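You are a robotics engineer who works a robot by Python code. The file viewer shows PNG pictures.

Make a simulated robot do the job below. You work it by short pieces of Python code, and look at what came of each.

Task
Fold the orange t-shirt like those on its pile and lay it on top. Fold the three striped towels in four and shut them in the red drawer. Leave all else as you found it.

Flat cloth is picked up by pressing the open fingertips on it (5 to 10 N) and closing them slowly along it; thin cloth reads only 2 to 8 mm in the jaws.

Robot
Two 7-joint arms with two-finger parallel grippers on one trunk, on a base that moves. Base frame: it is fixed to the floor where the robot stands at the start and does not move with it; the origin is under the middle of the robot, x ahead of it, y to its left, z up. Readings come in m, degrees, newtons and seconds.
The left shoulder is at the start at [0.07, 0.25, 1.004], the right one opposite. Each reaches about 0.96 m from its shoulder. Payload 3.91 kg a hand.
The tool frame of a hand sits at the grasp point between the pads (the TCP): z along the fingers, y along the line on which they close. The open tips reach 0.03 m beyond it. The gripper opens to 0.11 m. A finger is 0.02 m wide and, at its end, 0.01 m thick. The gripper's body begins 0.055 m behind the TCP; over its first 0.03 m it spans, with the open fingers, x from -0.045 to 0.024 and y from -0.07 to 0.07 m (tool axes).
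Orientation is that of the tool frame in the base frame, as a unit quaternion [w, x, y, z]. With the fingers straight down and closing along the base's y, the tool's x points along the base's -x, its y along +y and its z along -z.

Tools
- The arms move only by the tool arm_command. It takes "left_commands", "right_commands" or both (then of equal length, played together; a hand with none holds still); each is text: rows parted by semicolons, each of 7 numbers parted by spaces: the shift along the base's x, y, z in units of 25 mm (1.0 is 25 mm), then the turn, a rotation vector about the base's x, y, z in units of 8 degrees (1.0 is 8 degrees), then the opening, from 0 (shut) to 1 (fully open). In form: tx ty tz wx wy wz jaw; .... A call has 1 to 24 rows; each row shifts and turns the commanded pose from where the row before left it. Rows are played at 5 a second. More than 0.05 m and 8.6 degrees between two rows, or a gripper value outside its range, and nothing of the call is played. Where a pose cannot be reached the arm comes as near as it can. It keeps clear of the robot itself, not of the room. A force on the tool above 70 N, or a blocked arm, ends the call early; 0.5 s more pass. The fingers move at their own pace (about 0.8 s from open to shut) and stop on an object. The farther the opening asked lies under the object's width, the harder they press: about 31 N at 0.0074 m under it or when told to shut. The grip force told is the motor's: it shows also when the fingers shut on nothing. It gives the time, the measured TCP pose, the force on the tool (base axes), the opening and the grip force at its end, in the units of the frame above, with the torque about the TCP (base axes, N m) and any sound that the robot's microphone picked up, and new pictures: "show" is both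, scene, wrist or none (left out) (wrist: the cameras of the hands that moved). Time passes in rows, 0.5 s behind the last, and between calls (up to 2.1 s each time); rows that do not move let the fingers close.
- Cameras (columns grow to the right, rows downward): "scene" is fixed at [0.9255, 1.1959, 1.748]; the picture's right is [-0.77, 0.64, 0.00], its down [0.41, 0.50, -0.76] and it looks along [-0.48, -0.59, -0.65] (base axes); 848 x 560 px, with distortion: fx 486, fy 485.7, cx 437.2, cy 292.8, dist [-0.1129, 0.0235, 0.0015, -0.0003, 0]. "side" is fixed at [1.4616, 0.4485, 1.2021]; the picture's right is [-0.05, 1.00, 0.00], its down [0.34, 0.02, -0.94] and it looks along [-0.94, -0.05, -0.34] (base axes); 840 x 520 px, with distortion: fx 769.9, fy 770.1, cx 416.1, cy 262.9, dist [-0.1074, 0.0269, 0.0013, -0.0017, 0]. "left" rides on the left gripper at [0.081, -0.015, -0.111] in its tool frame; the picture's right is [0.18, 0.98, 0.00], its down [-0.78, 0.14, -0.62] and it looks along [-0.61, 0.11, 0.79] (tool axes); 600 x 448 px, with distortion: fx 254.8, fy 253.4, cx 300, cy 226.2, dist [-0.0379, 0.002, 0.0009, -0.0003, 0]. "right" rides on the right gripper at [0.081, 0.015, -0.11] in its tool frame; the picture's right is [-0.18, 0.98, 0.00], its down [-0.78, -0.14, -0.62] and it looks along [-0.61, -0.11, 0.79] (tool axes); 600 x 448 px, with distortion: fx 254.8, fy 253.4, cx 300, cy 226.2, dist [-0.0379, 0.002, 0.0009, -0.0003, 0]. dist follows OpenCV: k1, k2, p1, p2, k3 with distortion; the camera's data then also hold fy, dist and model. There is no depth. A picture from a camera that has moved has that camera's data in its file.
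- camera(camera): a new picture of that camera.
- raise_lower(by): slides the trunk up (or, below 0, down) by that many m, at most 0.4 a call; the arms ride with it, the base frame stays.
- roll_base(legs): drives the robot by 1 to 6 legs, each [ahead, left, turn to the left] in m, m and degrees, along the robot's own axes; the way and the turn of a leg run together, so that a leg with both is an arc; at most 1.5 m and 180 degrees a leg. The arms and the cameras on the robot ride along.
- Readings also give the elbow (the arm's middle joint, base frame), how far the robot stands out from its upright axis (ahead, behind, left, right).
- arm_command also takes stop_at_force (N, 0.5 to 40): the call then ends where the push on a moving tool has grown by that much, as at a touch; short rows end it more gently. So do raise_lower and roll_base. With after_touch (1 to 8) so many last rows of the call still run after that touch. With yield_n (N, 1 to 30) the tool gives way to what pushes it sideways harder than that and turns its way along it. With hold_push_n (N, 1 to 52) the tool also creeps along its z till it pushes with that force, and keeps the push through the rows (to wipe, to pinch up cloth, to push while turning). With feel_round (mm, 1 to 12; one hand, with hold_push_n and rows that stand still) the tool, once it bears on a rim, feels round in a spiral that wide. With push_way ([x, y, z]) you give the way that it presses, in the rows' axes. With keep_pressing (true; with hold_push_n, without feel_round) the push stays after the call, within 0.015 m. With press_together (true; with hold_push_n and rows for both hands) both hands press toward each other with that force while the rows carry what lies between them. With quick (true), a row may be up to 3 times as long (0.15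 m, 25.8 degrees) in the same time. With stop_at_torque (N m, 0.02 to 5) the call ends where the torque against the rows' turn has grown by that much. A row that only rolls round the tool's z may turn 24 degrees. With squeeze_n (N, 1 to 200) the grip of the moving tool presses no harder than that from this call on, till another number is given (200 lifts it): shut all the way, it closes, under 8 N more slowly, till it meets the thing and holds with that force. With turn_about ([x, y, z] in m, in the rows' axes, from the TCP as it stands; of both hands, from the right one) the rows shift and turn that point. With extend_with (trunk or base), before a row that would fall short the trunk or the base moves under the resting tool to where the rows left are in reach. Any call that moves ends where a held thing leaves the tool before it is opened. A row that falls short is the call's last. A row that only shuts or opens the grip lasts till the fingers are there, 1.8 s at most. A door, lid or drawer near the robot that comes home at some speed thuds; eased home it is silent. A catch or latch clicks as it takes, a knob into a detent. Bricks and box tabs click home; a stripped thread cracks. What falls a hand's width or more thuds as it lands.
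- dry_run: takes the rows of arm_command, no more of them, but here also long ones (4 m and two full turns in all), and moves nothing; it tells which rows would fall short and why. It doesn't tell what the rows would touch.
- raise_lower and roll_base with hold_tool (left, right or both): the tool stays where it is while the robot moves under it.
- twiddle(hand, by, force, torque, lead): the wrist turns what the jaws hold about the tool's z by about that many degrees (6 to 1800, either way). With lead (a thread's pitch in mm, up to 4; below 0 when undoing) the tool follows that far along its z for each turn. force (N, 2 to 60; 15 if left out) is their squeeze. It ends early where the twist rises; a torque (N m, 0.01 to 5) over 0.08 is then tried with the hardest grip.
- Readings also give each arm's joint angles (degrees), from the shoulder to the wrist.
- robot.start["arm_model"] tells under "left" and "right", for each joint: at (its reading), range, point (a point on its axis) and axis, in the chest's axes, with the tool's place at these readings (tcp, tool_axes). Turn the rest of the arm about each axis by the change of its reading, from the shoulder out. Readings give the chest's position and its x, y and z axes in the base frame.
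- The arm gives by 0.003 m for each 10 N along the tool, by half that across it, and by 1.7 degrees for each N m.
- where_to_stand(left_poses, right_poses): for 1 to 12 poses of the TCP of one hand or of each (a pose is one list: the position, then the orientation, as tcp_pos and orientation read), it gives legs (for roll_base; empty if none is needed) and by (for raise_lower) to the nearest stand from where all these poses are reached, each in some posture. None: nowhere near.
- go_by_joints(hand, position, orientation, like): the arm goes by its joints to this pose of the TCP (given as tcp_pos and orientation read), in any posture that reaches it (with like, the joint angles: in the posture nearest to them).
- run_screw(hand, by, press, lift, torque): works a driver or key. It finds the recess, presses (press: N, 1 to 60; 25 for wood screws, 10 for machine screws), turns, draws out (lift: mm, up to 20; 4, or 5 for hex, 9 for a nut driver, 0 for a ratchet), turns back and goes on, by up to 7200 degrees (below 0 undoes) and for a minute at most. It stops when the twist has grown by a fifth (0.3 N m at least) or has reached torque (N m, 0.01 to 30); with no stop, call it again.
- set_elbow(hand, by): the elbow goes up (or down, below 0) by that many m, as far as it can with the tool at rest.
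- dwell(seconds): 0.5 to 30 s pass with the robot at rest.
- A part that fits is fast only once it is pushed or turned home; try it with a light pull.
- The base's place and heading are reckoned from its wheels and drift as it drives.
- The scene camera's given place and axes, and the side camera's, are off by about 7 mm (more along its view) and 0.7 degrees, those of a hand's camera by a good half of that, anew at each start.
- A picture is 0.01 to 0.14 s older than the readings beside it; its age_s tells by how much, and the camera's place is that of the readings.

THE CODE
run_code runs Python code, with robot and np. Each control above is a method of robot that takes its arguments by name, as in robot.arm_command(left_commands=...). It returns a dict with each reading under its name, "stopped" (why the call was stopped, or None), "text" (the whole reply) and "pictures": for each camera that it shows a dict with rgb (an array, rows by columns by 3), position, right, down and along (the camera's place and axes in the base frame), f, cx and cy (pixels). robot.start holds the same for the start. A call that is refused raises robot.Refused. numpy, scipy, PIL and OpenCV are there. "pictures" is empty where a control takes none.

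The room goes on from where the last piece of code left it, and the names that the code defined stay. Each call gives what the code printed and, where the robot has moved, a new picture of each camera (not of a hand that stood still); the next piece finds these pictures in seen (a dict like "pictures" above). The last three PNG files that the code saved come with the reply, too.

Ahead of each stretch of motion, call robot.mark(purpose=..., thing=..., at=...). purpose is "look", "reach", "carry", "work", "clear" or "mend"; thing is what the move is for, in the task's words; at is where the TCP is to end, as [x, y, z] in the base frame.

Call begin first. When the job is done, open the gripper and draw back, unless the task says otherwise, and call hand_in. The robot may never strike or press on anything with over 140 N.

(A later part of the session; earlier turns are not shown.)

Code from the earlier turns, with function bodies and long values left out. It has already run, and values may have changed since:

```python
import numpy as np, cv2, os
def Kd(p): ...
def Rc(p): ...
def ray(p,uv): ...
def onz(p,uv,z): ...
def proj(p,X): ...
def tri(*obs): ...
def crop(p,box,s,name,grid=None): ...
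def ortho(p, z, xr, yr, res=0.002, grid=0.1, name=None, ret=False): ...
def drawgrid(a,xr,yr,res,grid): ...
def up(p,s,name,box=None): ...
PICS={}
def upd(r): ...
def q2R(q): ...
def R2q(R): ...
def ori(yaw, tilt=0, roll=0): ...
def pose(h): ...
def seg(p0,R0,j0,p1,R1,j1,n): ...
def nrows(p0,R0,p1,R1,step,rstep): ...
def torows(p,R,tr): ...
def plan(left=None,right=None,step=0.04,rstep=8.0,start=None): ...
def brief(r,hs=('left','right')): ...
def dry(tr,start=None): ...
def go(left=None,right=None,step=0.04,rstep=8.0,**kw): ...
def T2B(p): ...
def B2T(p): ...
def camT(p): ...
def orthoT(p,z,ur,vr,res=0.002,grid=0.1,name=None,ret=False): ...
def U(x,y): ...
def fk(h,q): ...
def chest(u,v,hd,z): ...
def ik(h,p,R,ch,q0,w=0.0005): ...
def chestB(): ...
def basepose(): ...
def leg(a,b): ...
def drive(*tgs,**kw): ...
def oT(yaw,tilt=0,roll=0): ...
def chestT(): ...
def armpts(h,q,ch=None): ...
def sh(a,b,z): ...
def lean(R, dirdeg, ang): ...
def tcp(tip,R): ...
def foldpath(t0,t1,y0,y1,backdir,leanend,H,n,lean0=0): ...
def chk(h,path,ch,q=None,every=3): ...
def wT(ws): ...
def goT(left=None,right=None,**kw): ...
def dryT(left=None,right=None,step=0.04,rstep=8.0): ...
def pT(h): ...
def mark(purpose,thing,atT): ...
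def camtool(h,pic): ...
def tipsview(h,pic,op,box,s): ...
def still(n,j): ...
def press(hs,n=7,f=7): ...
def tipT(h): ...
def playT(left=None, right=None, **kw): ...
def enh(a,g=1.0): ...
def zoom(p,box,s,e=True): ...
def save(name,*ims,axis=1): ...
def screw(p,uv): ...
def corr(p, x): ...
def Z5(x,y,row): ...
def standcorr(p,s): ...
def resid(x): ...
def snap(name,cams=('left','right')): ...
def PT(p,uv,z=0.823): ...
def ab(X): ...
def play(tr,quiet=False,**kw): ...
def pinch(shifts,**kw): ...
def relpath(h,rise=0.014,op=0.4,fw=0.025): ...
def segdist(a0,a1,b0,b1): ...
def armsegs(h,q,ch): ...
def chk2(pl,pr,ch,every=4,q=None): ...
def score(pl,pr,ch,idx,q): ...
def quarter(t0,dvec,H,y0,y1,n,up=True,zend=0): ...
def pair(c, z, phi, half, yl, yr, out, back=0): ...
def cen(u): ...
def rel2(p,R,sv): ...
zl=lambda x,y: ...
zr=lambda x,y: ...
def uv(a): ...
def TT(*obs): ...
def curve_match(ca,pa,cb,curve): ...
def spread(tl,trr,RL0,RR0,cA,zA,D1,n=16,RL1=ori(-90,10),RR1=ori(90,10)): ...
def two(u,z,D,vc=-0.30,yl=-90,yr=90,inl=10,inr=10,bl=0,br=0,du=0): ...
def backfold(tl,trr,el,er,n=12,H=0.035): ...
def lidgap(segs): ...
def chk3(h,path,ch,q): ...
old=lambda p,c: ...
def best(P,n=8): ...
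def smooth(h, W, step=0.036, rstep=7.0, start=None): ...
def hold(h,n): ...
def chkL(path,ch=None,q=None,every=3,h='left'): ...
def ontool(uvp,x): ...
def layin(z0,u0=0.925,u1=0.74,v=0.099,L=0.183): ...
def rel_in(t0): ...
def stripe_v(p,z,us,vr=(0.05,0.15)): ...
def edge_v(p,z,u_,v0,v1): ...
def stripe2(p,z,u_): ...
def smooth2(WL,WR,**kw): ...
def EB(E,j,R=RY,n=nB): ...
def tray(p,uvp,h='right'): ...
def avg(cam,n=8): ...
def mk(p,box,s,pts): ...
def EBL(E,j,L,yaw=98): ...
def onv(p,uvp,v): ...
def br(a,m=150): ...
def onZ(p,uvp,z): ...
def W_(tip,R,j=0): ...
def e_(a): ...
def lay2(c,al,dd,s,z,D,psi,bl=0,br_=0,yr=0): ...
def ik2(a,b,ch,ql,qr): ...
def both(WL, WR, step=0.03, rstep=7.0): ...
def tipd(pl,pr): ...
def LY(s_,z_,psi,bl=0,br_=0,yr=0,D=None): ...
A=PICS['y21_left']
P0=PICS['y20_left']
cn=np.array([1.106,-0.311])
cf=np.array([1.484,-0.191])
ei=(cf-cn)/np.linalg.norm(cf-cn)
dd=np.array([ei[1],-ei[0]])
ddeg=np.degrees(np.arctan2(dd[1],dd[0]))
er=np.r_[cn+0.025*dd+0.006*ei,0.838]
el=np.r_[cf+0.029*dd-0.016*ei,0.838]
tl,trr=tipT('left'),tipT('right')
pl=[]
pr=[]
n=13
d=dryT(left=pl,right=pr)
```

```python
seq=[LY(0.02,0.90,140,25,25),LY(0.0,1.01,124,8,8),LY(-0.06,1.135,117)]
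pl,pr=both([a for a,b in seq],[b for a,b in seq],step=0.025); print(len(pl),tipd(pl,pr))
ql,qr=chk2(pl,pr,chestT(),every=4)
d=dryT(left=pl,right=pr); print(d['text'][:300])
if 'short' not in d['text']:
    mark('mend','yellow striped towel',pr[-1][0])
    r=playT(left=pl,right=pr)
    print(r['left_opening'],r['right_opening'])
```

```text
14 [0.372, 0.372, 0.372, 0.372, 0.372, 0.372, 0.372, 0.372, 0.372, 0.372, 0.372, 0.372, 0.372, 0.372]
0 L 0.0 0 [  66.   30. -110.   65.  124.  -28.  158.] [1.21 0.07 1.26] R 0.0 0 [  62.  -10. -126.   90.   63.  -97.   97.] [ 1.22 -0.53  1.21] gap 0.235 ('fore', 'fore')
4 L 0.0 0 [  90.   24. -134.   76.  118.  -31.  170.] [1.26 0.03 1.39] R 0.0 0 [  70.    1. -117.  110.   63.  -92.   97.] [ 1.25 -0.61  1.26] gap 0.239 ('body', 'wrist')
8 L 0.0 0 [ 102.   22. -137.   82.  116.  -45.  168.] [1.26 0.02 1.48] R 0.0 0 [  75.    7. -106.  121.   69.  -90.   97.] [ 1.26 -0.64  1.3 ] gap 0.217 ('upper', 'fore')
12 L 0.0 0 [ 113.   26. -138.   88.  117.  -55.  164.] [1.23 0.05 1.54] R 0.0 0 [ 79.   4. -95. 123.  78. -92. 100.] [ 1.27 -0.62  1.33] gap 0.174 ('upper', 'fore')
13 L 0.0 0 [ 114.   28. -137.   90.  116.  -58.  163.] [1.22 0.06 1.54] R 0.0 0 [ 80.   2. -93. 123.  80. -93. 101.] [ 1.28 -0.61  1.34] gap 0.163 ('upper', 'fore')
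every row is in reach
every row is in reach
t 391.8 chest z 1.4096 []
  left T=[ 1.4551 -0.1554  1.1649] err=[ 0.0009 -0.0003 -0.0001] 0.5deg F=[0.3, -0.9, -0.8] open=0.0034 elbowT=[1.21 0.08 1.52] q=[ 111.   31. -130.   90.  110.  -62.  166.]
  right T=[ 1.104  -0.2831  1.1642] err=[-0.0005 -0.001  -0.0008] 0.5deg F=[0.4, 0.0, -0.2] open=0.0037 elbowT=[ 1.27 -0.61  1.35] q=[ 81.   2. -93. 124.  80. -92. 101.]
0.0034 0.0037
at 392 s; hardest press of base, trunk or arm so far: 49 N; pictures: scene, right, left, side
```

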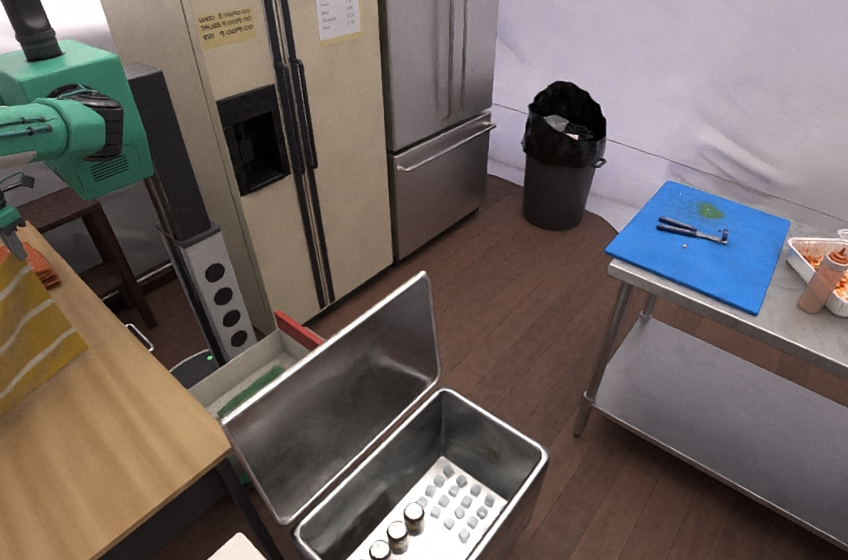

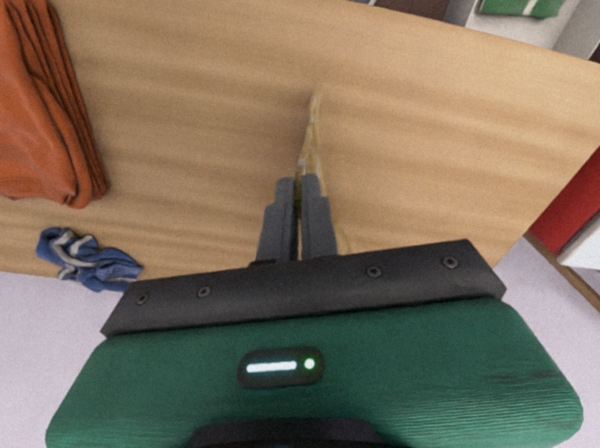

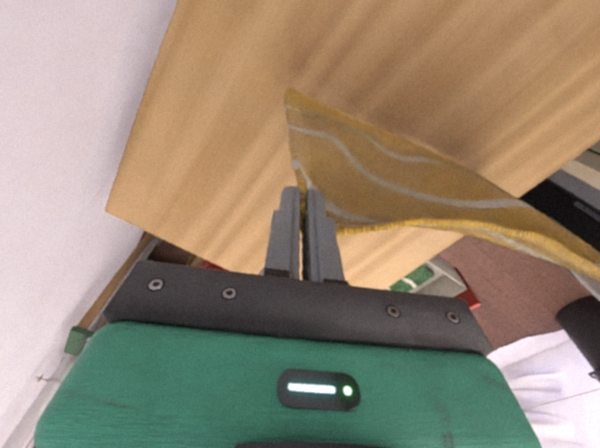

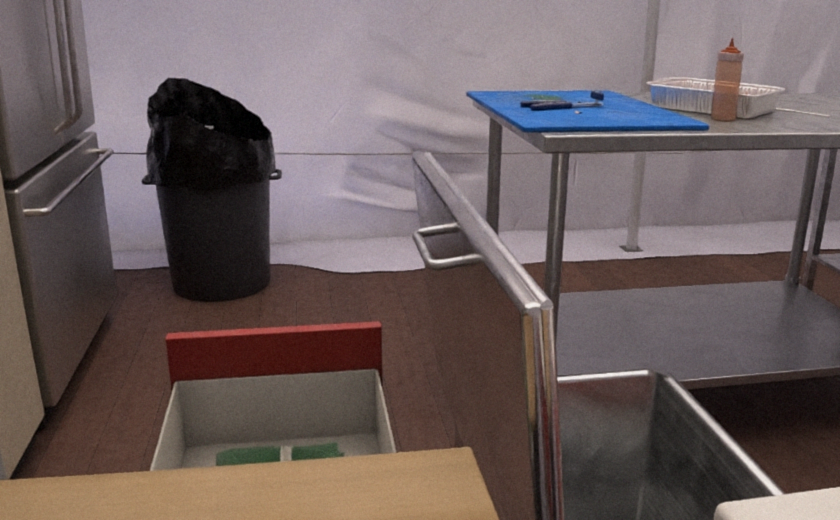

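```python
snap('y23',('left','right','scene'))
save('a.png',zoom(PICS['y23_left'],(250,60,550,260),4.5)); save('b.png',zoom(PICS['y23_right'],(260,60,380,270),4),zoom(PICS['y23_scene'],(0,240,140,440),4.2))
```

```text
at 395 s; hardest press of base, trunk or arm so far: 49 N; pictures: a.png, b.png
```

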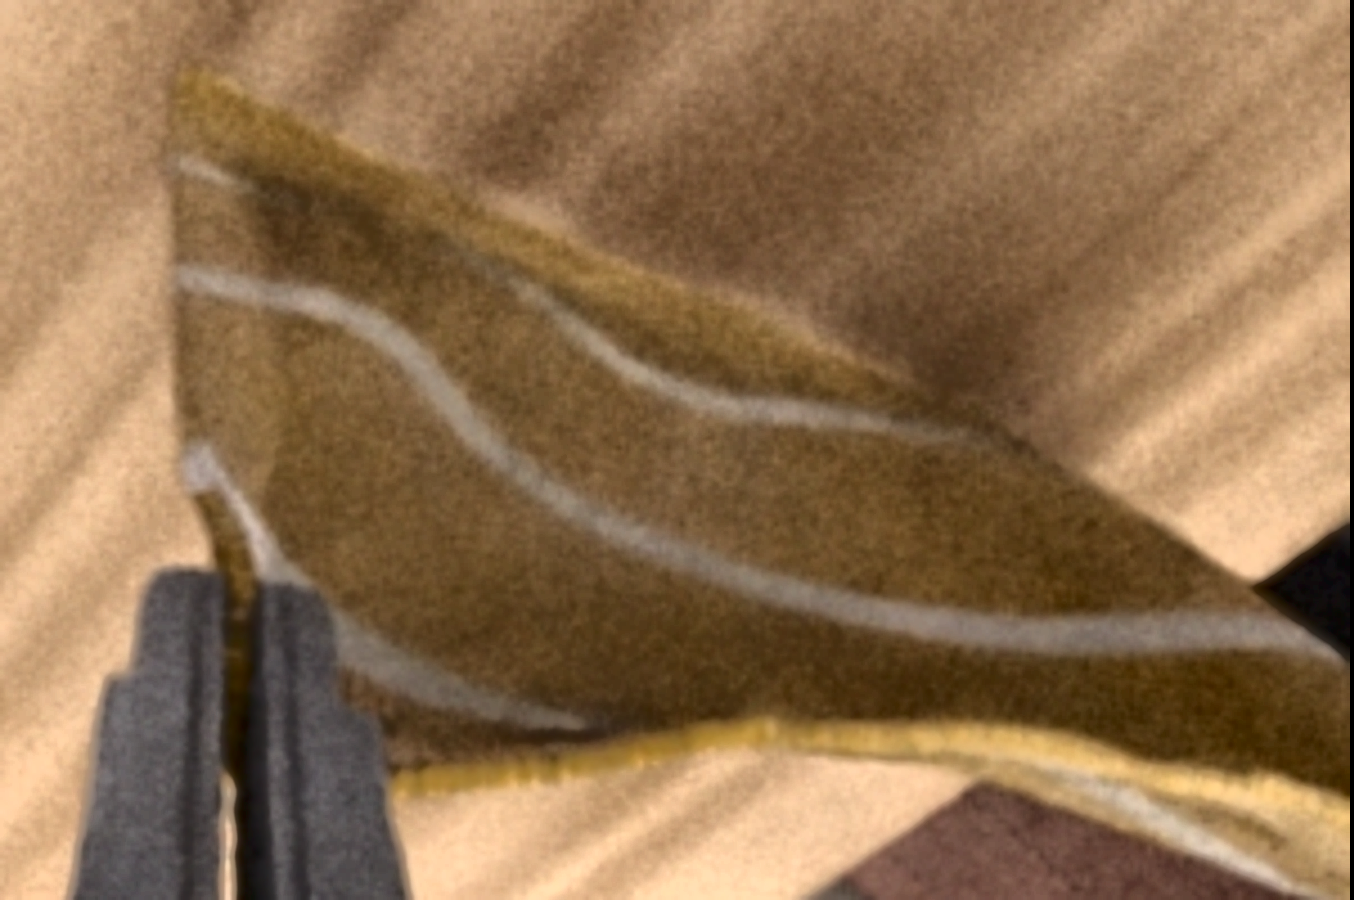

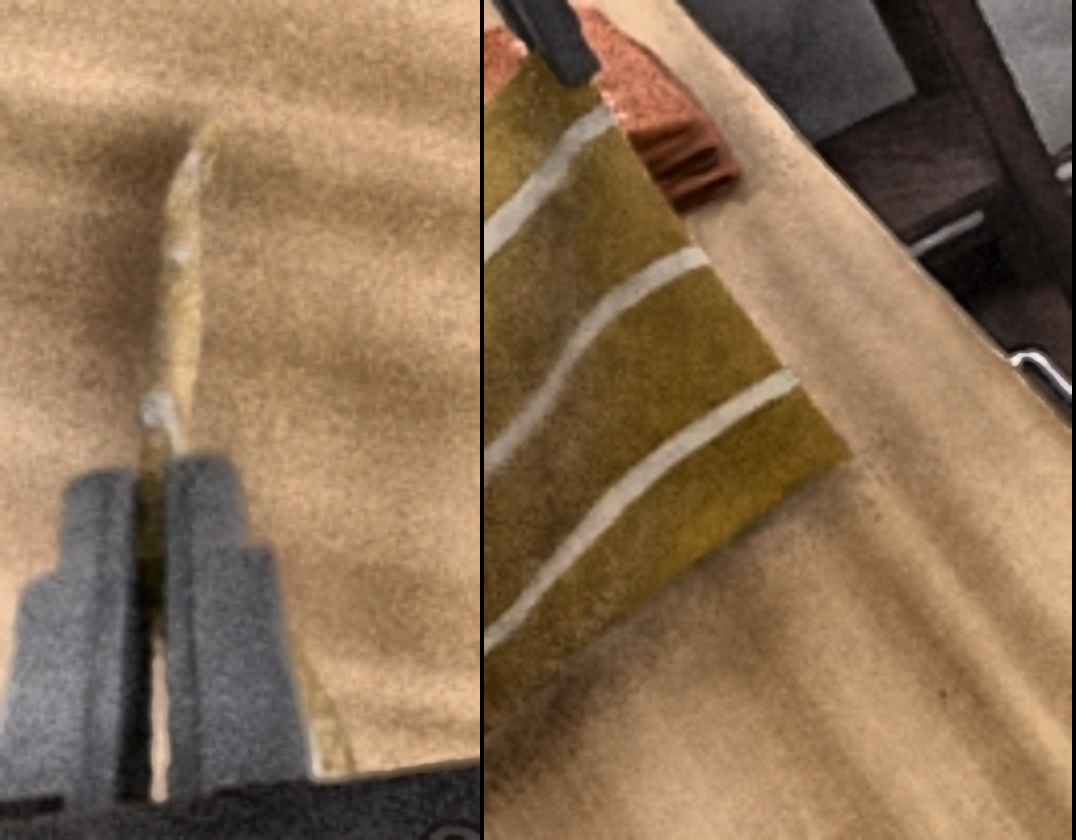

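```python
seq=[LY(-0.052,1.102,117),LY(-0.015,1.089,116),LY(0.035,1.07,116),LY(0.115,1.017,116),LY(0.192,0.95,117)]
pl,pr=both([a for a,b in seq],[b for a,b in seq],step=0.022); print(len(pl))
d=dryT(left=pl,right=pr); print(d['text'][:300])
if 'short' not in d['text']:
    mark('work','yellow striped towel',pr[-1][0])
    r=playT(left=pl,right=pr)
    print(r['left_opening'],r['right_opening'])
    snap('y24',('left','right','scene'))
    ims=[orthoT(PICS['y24_'+c],0.823,(1.02,1.62),(-0.56,-0.08),0.001,0.05) for c in('left','right','scene')]
    save('a.png',*ims); crop(PICS['y24_left'],(235,150,335,285),7,'b.png',grid=10)
```

```text
15
every row is in reach
every row is in reach
t 399.8 chest z 1.4094 []
  left T=[ 1.5413 -0.394   0.9804] err=[ 0.0012 -0.002   0.0004] 0.1deg F=[0.3, -0.6, -0.8] open=0.0034 elbowT=[ 1.27 -0.19  1.33] q=[  79.   -9. -123.   33.  112.  -64.  157.]
  right T=[ 1.1916 -0.5197  0.9803] err=[ 0.0009 -0.0005  0.0003] 0.5deg F=[0.0, 0.4, 0.1] open=0.0037 elbowT=[ 1.17 -0.87  1.3 ] q=[  71.   42. -112.  124.   57.  -70.   70.]
0.0034 0.0037
at 400 s; hardest press of base, trunk or arm so far: 49 N; pictures: scene, right, left, side, a.png, b.png
```

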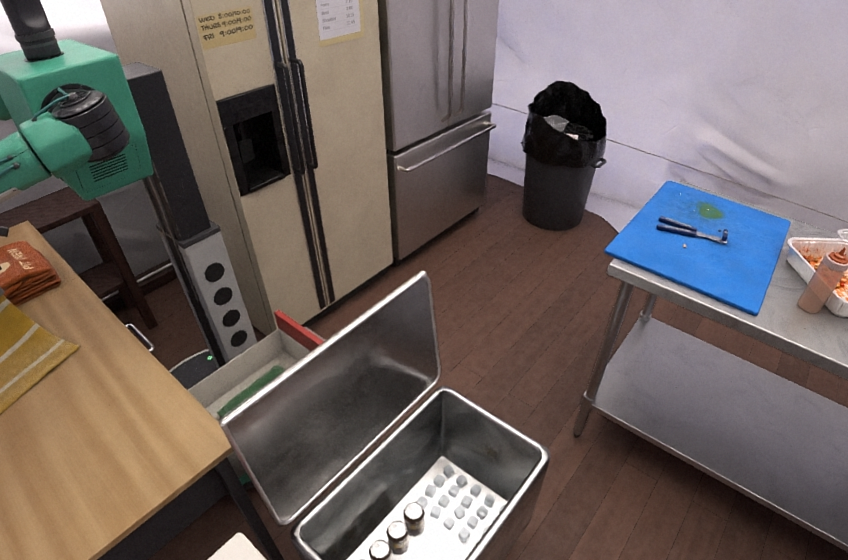

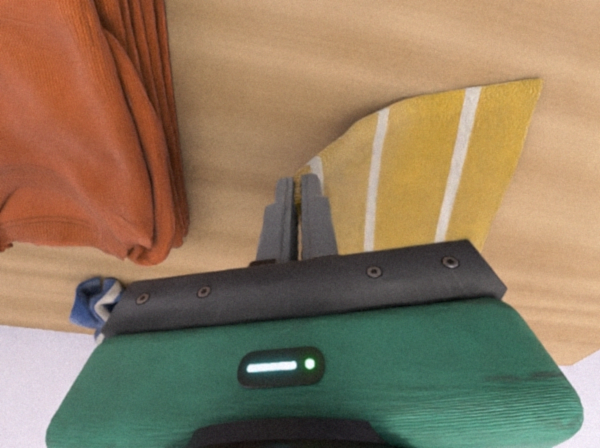

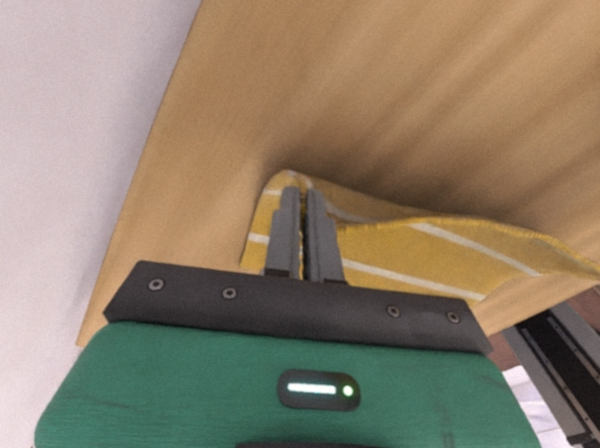

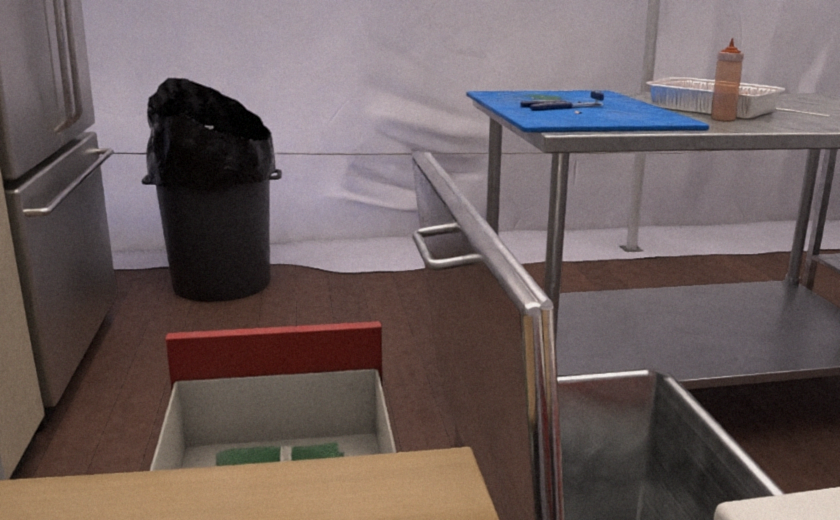

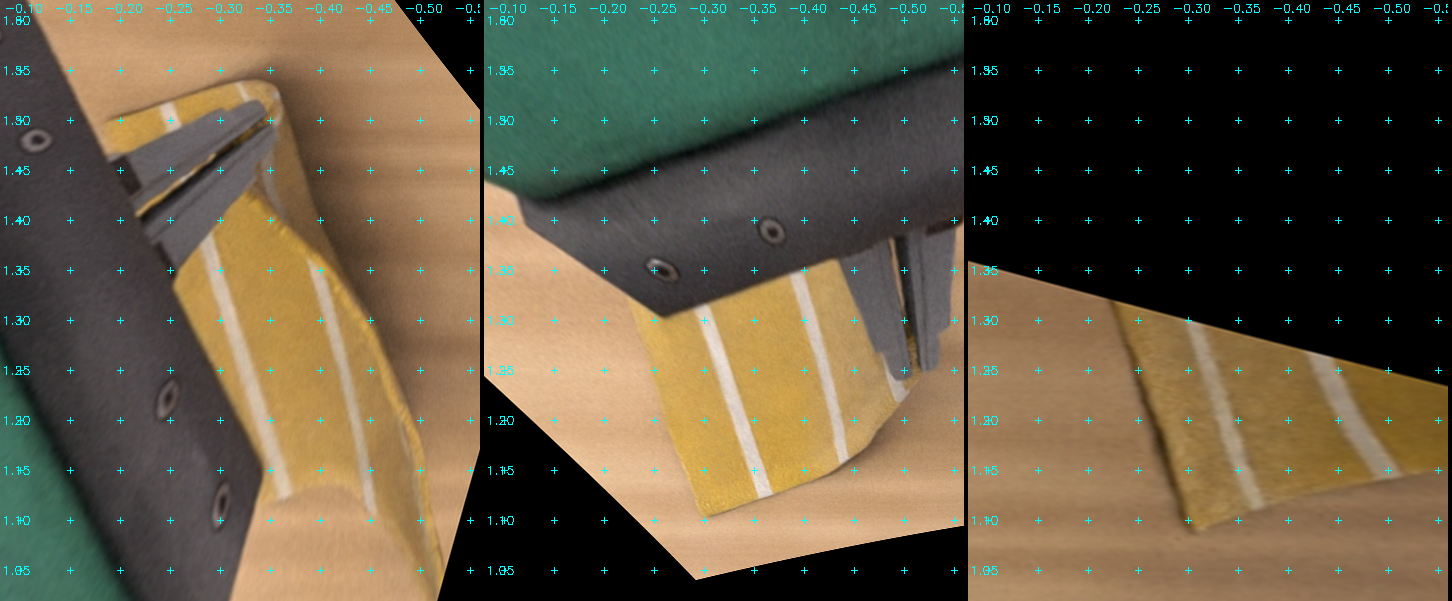

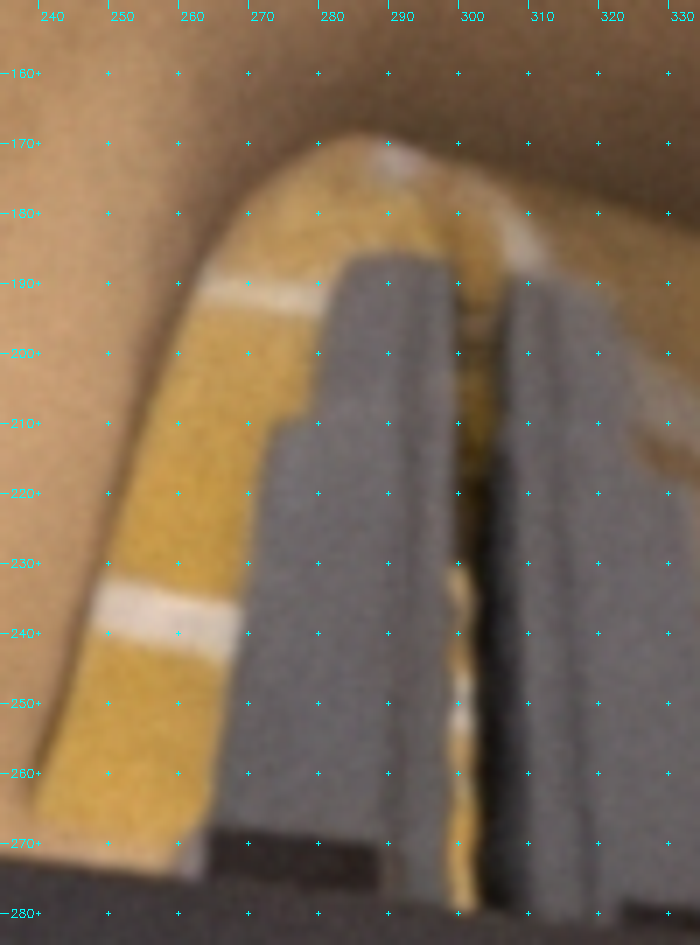

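```python
cf=PT(PICS['y24_left'],(239,266))[:2]; cn=PT(PICS['y24_right'],(541,78))[:2]; print(cn,cf,np.linalg.norm(cf-cn))
ei=(cf-cn)/np.linalg.norm(cf-cn); dd=np.array([ei[1],-ei[0]]); ddeg=np.degrees(np.arctan2(dd[1],dd[0]))
er=np.r_[cn+0.025*dd+0.010*ei,0.838]; el=np.r_[cf+0.029*dd-0.020*ei,0.839]; print(er,el,np.linalg.norm(er-el),ddeg)
tl,trr=tipT('left'),tipT('right'); pl=[];pr=[]; n=14
for k in range(1,n+1):
    s_=k/n; f=np.sin(np.pi/2*s_); g=0.3*s_+0.7*(1-np.cos(np.pi/2*s_))
    pl.append(W_(tl+(el-tl)*np.array([f,f,g]),lean(ori(117+46*s_**1.3),ddeg,42*s_))); pr.append(W_(trr+(er-trr)*np.array([f,f,g]),lean(ori(20-2*s_),ddeg,38*s_)))
print(tipd(pl,pr))
d=dryT(left=pl,right=pr); print(d['text'][:400])
if 'short' not in d['text'] and np.linalg.norm(er-el)<0.382:
    mark('work','yellow striped towel',pr[-1][0])
    r=playT(left=pl,right=pr)
    print(r['left_opening'],r['right_opening'])
    snap('y25',('left','right'))
    crop(PICS['y25_left'],(220,60,400,260),5,'a.png',grid=10)
    crop(PICS['y25_right'],(180,135,360,260),6,'b.png',grid=10)
```

```text
[ 1.1036 -0.3005] [ 1.498  -0.1842] 0.4112010678379075
[ 1.1202 -0.3216  0.838 ] [ 1.487  -0.2177  0.839 ] 0.3812233651296324 -73.57378126970293
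[0.372, 0.373, 0.374, 0.375, 0.376, 0.377, 0.378, 0.379, 0.38, 0.38, 0.381, 0.381, 0.381, 0.381]
every row is in reach
every row is in reach
t 404.0 chest z 1.41 []
  left T=[ 1.48   -0.1961  0.8616] err=[-0.0017  0.002   0.0003] 0.2deg F=[0.6, 0.3, -0.6] open=0.0034 elbowT=[1.18 0.08 1.22] q=[ 58.  31. -99.  59. 131. -32. 156.]
  right T=[ 1.1148 -0.3033  0.862 ] err=[-0.0003  0.0006  0.0004] 0.2deg F=[-0.9, -0.1, -0.1] open=0.0037 elbowT=[ 1.19 -0.51  1.18] q=[  54.  -13. -122.   81.   59. -104.   93.]
0.0034 0.0037
at 404 s; hardest press of base, trunk or arm so far: 49 N; pictures: scene, right, left, side, a.png, b.png
```

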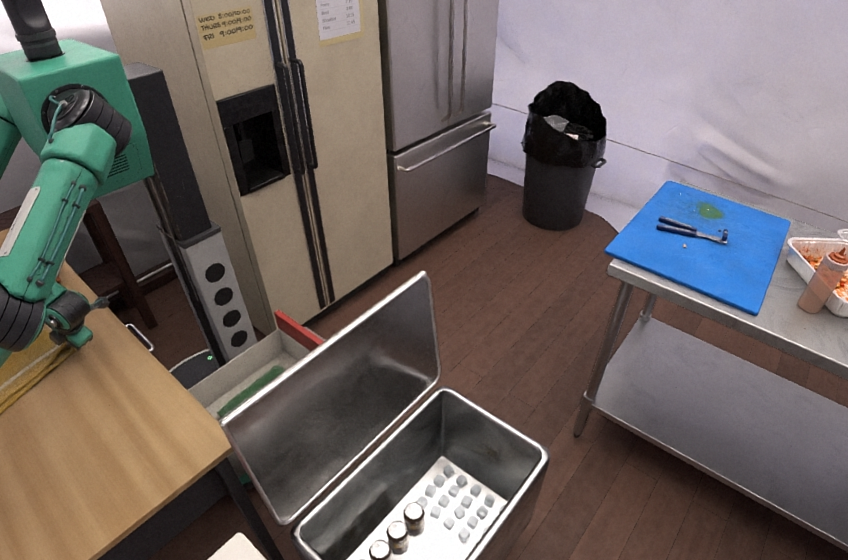

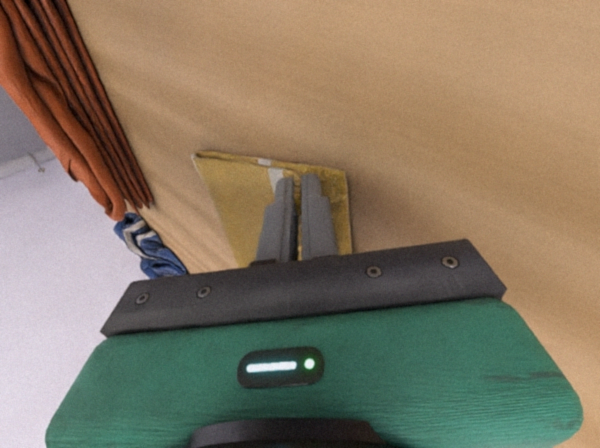

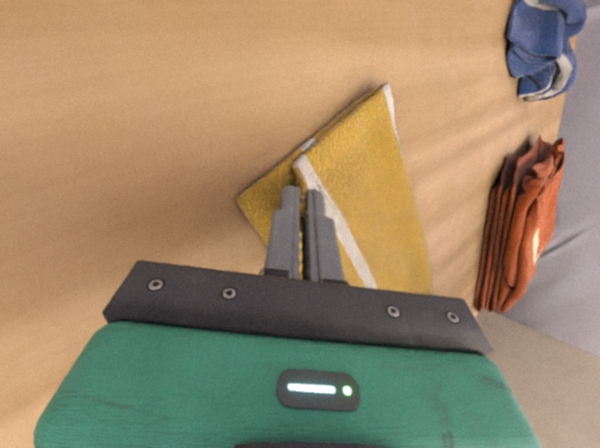

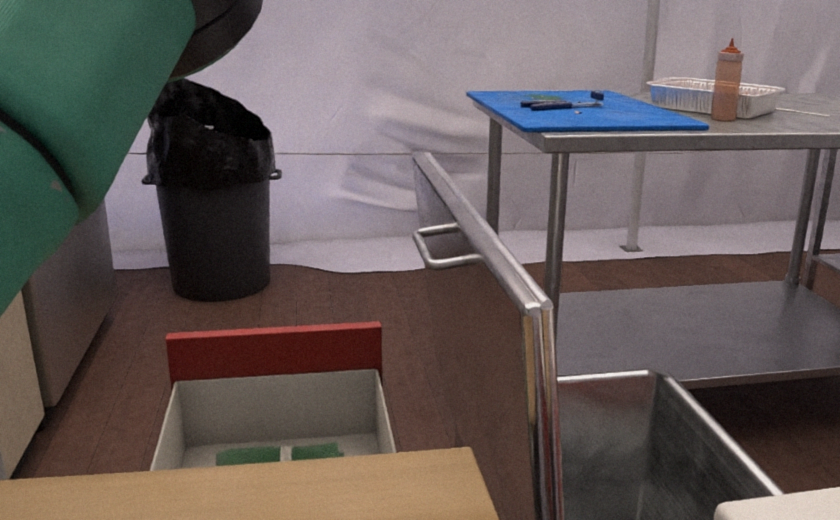

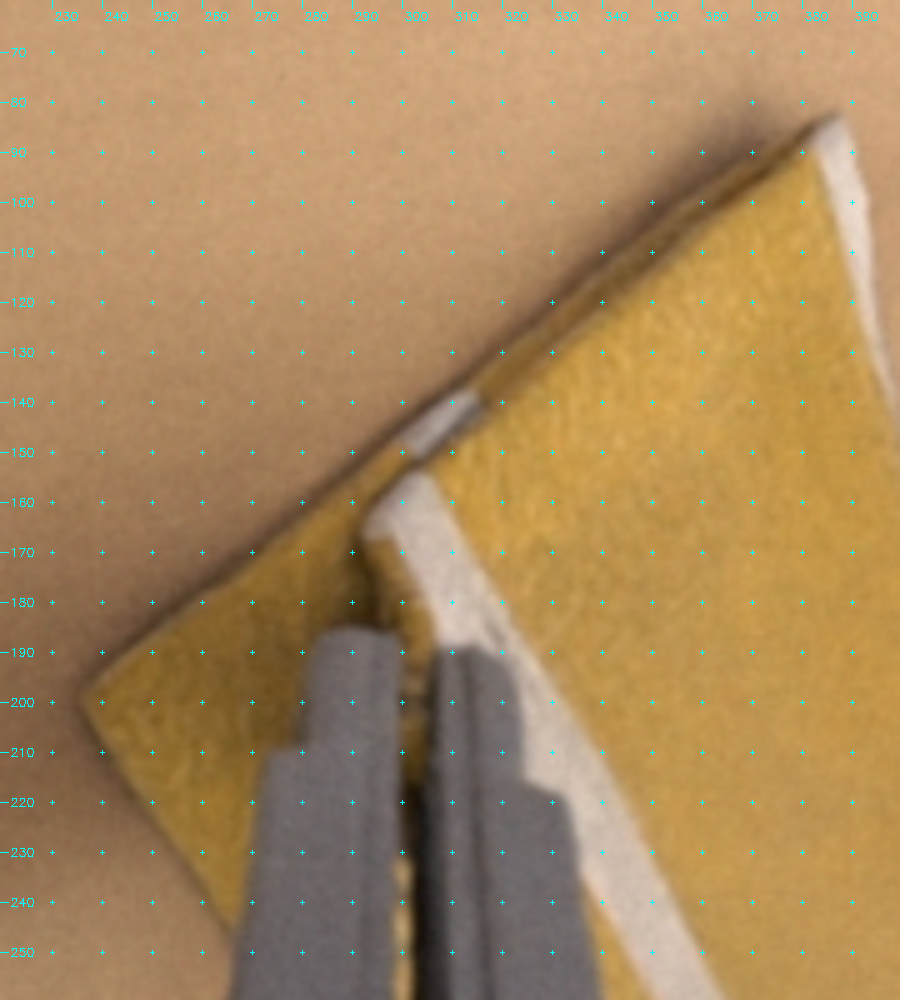

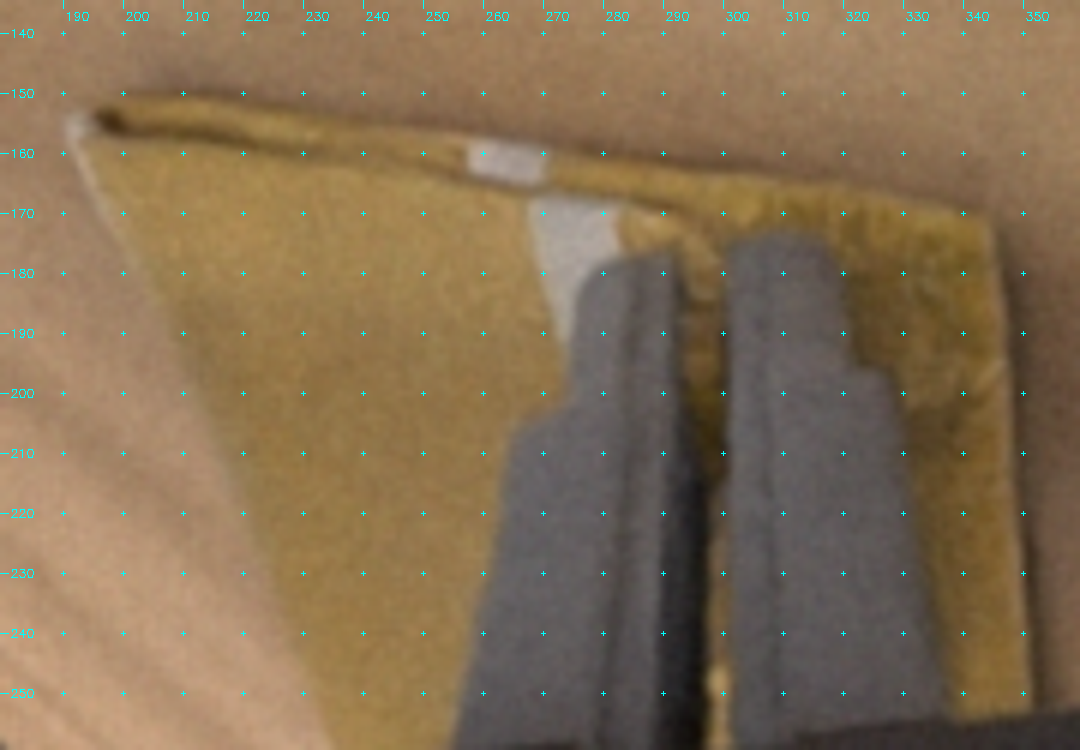

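```python
tl,trr=tipT('left'),tipT('right'); RL=pT('left')[1]; RR=pT('right')[1]; b3=np.r_[-dd,0]; i3=np.r_[ei,0]
rel=[(0.003,0.003,0.12),(0.012,0.005,0.2),(0.026,0.006,0.22),(0.042,0.009,0.24),(0.055,0.03,0.28)]
pl=[W_(tl+b3*a+i3*a*0.25+[0,0,z],RL,j) for a,z,j in rel]; pr=[W_(trr+b3*a+[0,0,z],RR,j) for a,z,j in rel]
mid=(cn+cf)/2+0.076*dd; yaw=ddeg; print(mid,yaw)
mark('clear','yellow striped towel',pl[-1][0])
r=playT(left=pl,right=pr)
RB=lean(ori(60),-10,22)
WL=[((1.46,-0.17,0.96),lean(ori(125),ddeg,20),0.35),((1.40,-0.21,0.99),ori(55),0.45),((1.35,-0.27,0.98),ori(-15),0.5),((mid[0],mid[1]+0.005,0.935),ori(yaw),0.55)]
WR=[((1.12,-0.34,0.98),lean(ori(25),ddeg,18),0.3),((1.20,-0.56,1.06),ori(42),0.35),((1.36,-0.69,1.08),lean(ori(55),-10,12),0.4),((1.47,-0.73,1.07),RB,0.4)]
pl,pr=both(WL,WR,step=0.036,rstep=8); print(len(pl))
ql,qr=chk2(pl,pr,chestT(),every=4)
d=dryT(left=pl,right=pr); print(d['text'][:400])
```

```text
[ 1.3223 -0.3152] -73.57378126970293
t 405.7 chest z 1.4085 []
  left T=[ 1.4779 -0.1396  0.8906] err=[ 0.0002 -0.0001 -0.001 ] 0.3deg F=[0.6, 0.0, -0.7] open=0.0304 elbowT=[1.17 0.12 1.25] q=[ 60.  38. -99.  63. 133. -35. 154.]
  right T=[ 1.0994 -0.2505  0.8916] err=[ 0.0002  0.0001 -0.0004] 0.4deg F=[-0.7, 0.3, -0.1] open=0.0308 elbowT=[ 1.17 -0.47  1.17] q=[  53.  -19. -119.   77.   60. -109.   93.]
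31
0 L 0.0 0 [  64.   38. -103.   66.  128.  -36.  155.] [1.18 0.12 1.26] R 0.0 0 [  55.  -15. -117.   84.   60. -108.   93.] [ 1.19 -0.49  1.18] gap 0.211 ('upper', 'fore')
4 L 0.0 0 [  79.   36. -116.   78.  105.  -39.  162.] [1.21 0.11 1.34] R 0.0 0 [  63.    2. -110.  109.   60. -101.   90.] [ 1.23 -0.61  1.22] gap 0.238 ('upper', 'fore')
8 L 0.0 0 [  84.   33. -119.   82.   99.  -47.  143.] [1.23 0.09 1.36] R 0.0 0 [  69.   21. -108.  125.   59.  -93.   78.] [ 1.23 -0.74  1.27] gap 0.262 ('body', 'body')
12 L 0.0 0 [  88.   29. -123.   88.   93.  -53.  126.] [1.24 0.07 1.38] R 0.0 0 [  76.   43. -107.  132.   63.  -81.   54.] [ 1.17 -0.87  1.33] gap 0.244 ('cam', 'body')
16 L 0.0 0 [  90.   26. -125.   92.   88.  -55.  104.] [1.25 0.05 1.39] R 0.0 0 [  80.   56. -106.  128.   67.  -75.   30.] [ 1.11 -0.94  1.36] gap 0.247 ('cam', 'body')
20 L 0.0 0 [  90.   23. -126.   95.   86.  -54.   79.] [1.26 0.03 1.39] R 0.0 0 [  83.   61. -105.  118.   68.  -71.   11.] [ 1.09 -0.95  1.38] gap 0.277 ('body', 'body')
24 L 0.0 0 [  89.   19. -127.   96.   85.  -53.   52.] [1.27 0.   1.39] R 0.0 0 [  84.   60. -105.  108.   67.  -66.   -1.] [ 1.1  -0.95  1.38] gap 0.273 ('body', 'body')
28 L 0.0 0 [  87.   15. -129.   94.   83.  -50.   25.] [ 1.27 -0.02  1.38] R 0.0 0 [  84.   57. -105.   99.   65.  -60.   -8.] [ 1.11 -0.94  1.38] gap 0.303 ('fore', 'body')
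30 L 0.0 0 [  86.   13. -131.   93.   82.  -49.   11.] [ 1.27 -0.04  1.37] R 0.0 0 [  83.   55. -104.   94.   64.  -57.  -10.] [ 1.12 -0.93  1.37] gap 0.304 ('fore', 'body')
every row is in reach
every row is in reach
at 406 s; hardest press of base, trunk or arm so far: 49 N; pictures: scene, right, left, side
```

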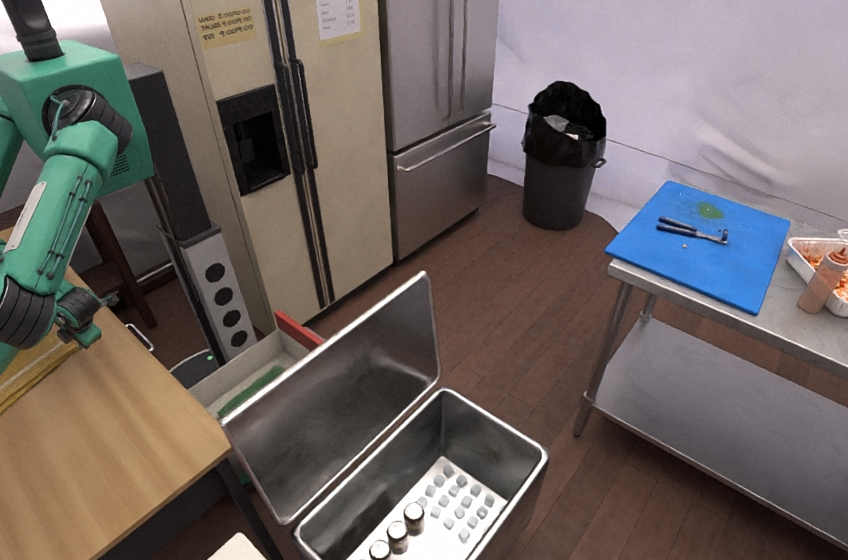

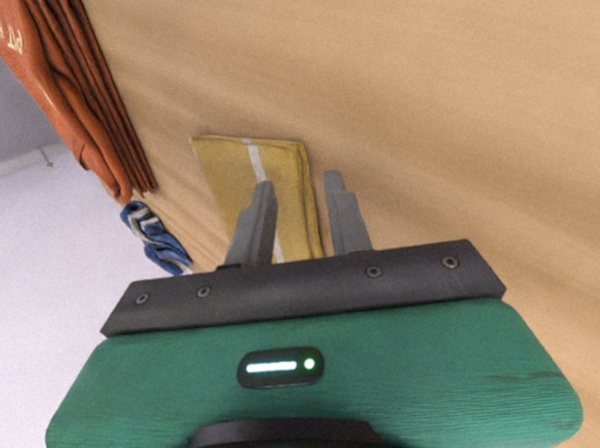

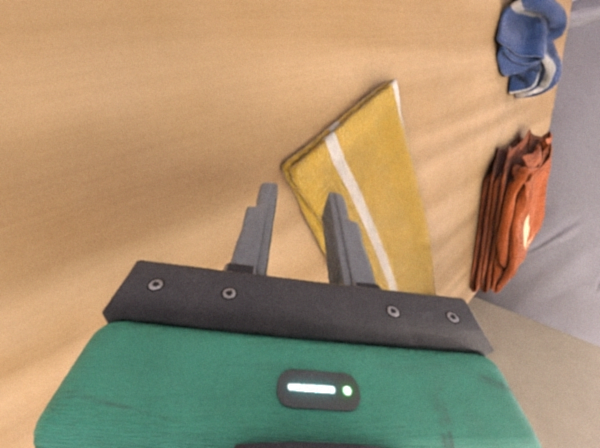

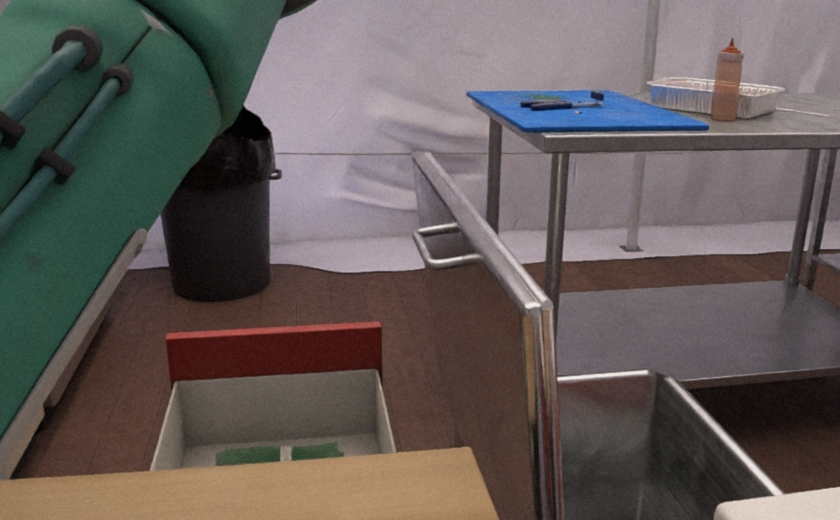

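```python
mark('reach','yellow striped towel',(mid[0],mid[1],0.857))
r=playT(left=pl,right=pr)
snap('y26',('left',)); PICS['b0_right']=avg('right',4)
orthoT(PICS['y26_left'],0.826,(1.06,1.58),(-0.50,-0.14),0.0006,0.05,'a.png')
orthoT(PICS['b0_right'],0.84,(1.42,1.74),(-0.92,-0.58),0.0003,0.05,'b.png');
```

```text
t 413.8 chest z 1.4078 []
  left T=[ 1.3222 -0.3113  0.9357] err=[ 0.0002 -0.001   0.0007] 0.5deg F=[0.6, -0.7, -0.6] open=0.0598 elbowT=[ 1.27 -0.02  1.36] q=[  84.   16. -127.   94.   80.  -52.   10.]
  right T=[ 1.47   -0.7302  1.0698] err=[ 0.0001 -0.0002 -0.0002] 0.3deg F=[0.1, 0.3, -0.1] open=0.0427 elbowT=[ 1.13 -0.93  1.4 ] q=[  90.   54. -114.   95.   66.  -54.   -8.]
at 414 s; hardest press of base, trunk or arm so far: 49 N; pictures: scene, right, left, side, a.png, b.png
```

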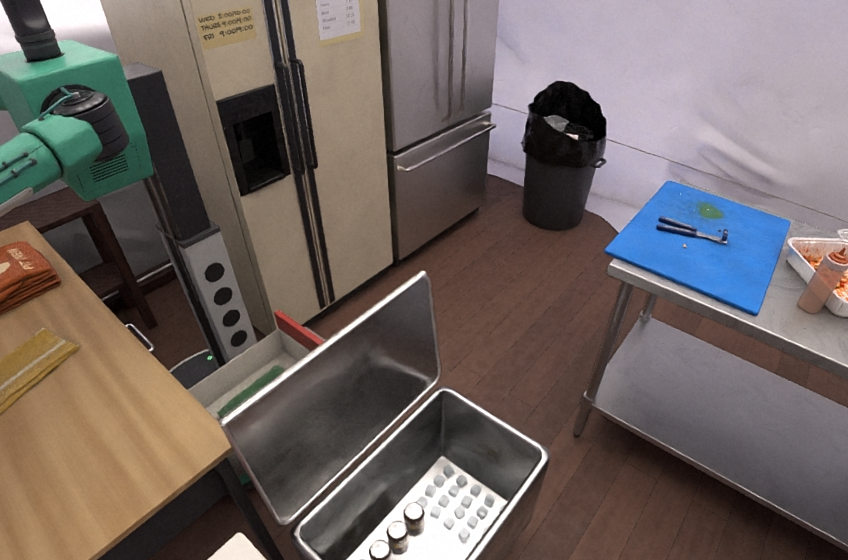

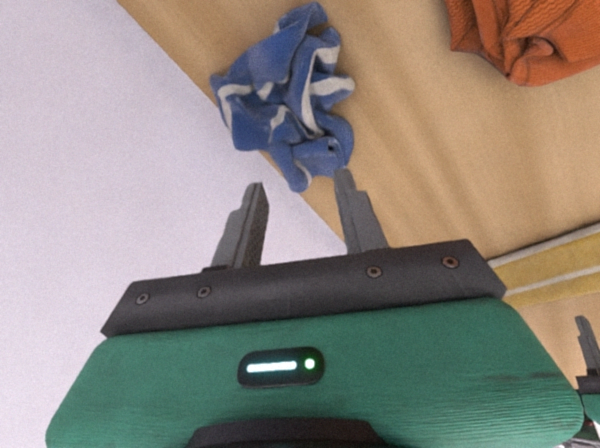

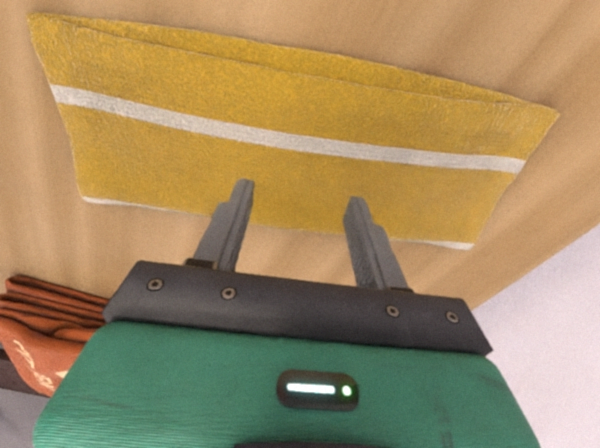

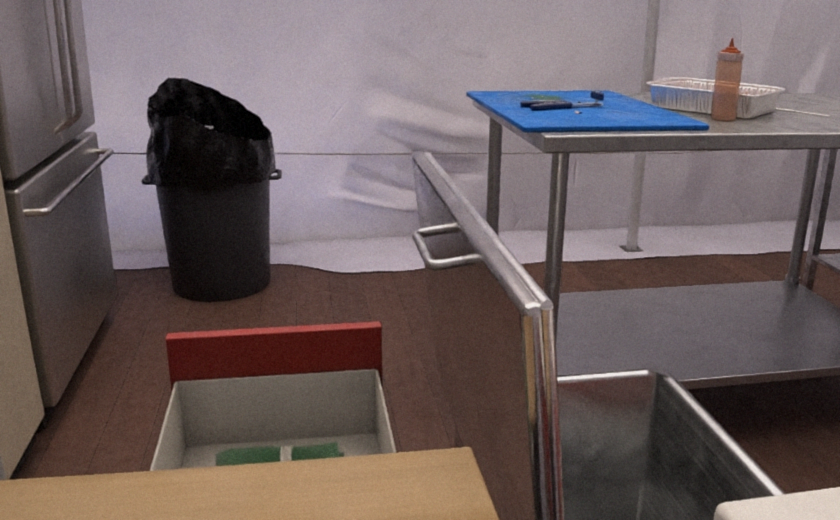

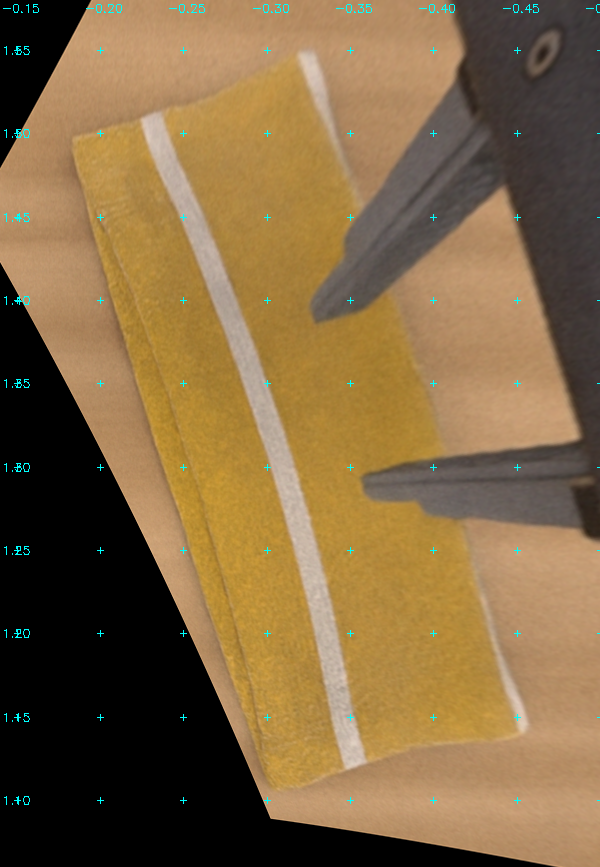

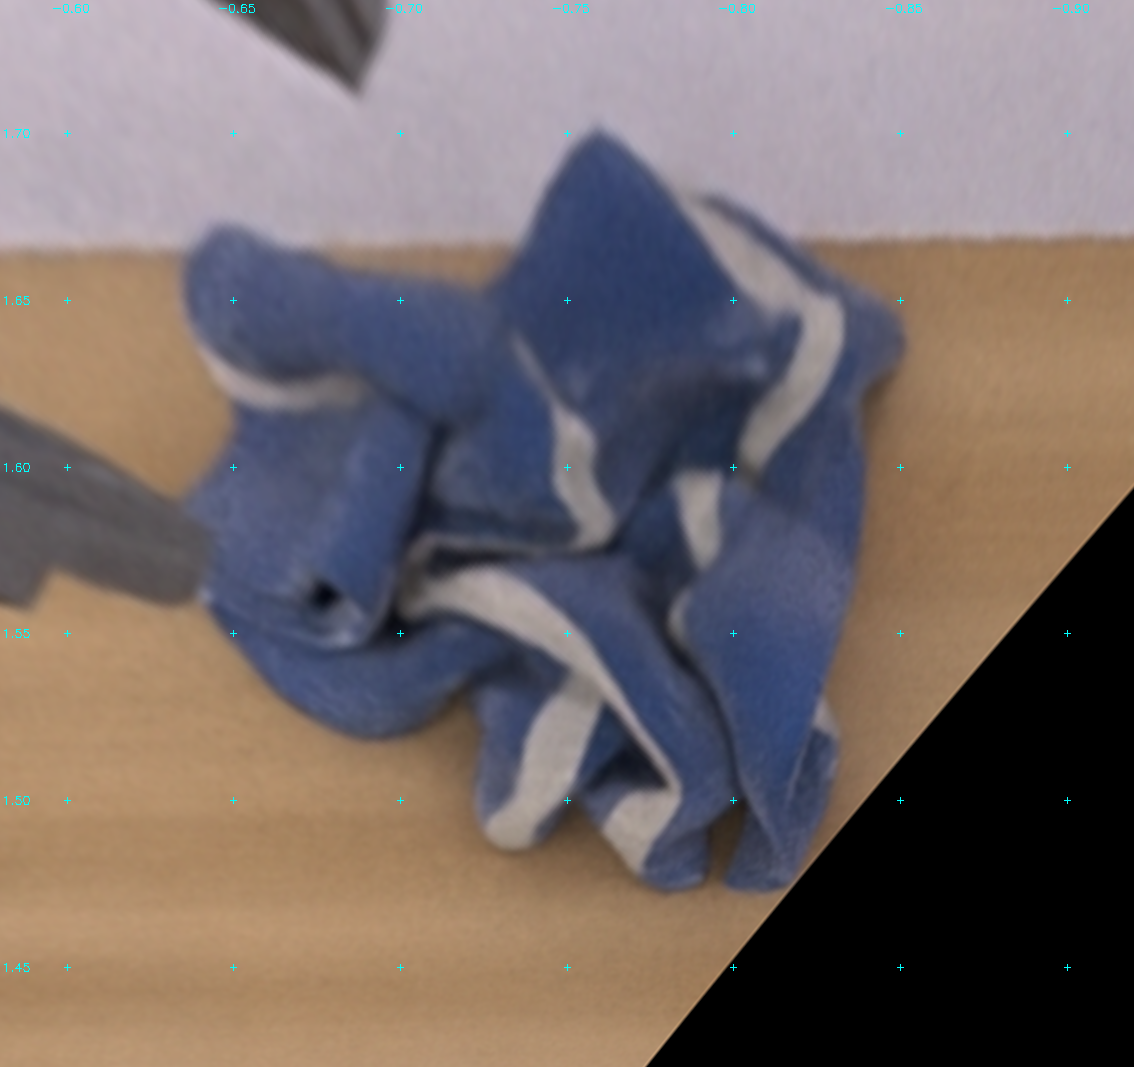

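```python
c2=(1.321,-0.318); R2=ori(-72.7)
r=goT(left=[((*c2,0.885),R2,0.55),((*c2,0.862),R2,0.55)],step=0.025)
r=pinch({'left':np.array([0,0.])},n=9,pre=5,f=7)
print(r['left_opening'],r['left_gripper_force'])
snap('y27',('left',)); save('a.png',zoom(PICS['y27_left'],(100,20,500,280),2.5))
if r['left_opening']>0.0075:
    mark('work','yellow striped towel',(*c2,1.065))
    r=playT(left=smooth('left',[((*c2,0.95),R2,0),((*c2,1.015),R2,0)],step=0.025))
    r=upd(robot.raise_lower(by=0.05))
    snap('y28',('left',)); save('b.png',zoom(PICS['y28_left'],(100,0,500,280),2.5)); print(pT('left')[0],r['left_opening'],r['chest position'])
```

```text
t 415.0 chest z 1.4095 []
  left T=[ 1.3212 -0.3174  0.8616] err=[ 0.0001  0.0006 -0.0004] 0.3deg F=[0.4, -0.3, -0.2] open=0.0598 elbowT=[ 1.26 -0.04  1.29] q=[  74.   14. -125.   84.   74.  -51.    9.]
t=418.5 stopped=None
  left: p=[1.3573, -0.0583, 0.8549] F=[-1.7, -1.9, 7.1] open=0.0117 grip=29.6 elbow=[1.238, 0.204, 1.2831] q=[72.9, 13.3, -124.5, 83.2, 73.9, -51.0, 8.5]
  T left [ 1.3207 -0.3185  0.8549]
0.0117 29.6
t 420.4 chest z 1.4093 []
  left T=[ 1.3217 -0.3176  1.0154] err=[0.0006 0.0005 0.0004] 0.3deg F=[0.4, -0.4, -1.0] open=0.0085 elbowT=[1.26 0.   1.39] q=[  88.   20. -119.  101.   81.  -62.   12.]
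[ 1.3222 -0.3174  1.0641] 0.0085 [0.8717, -0.1998, 1.4587]
at 422 s; hardest press of base, trunk or arm so far: 49 N; pictures: scene, right, left, side, a.png, b.png
```

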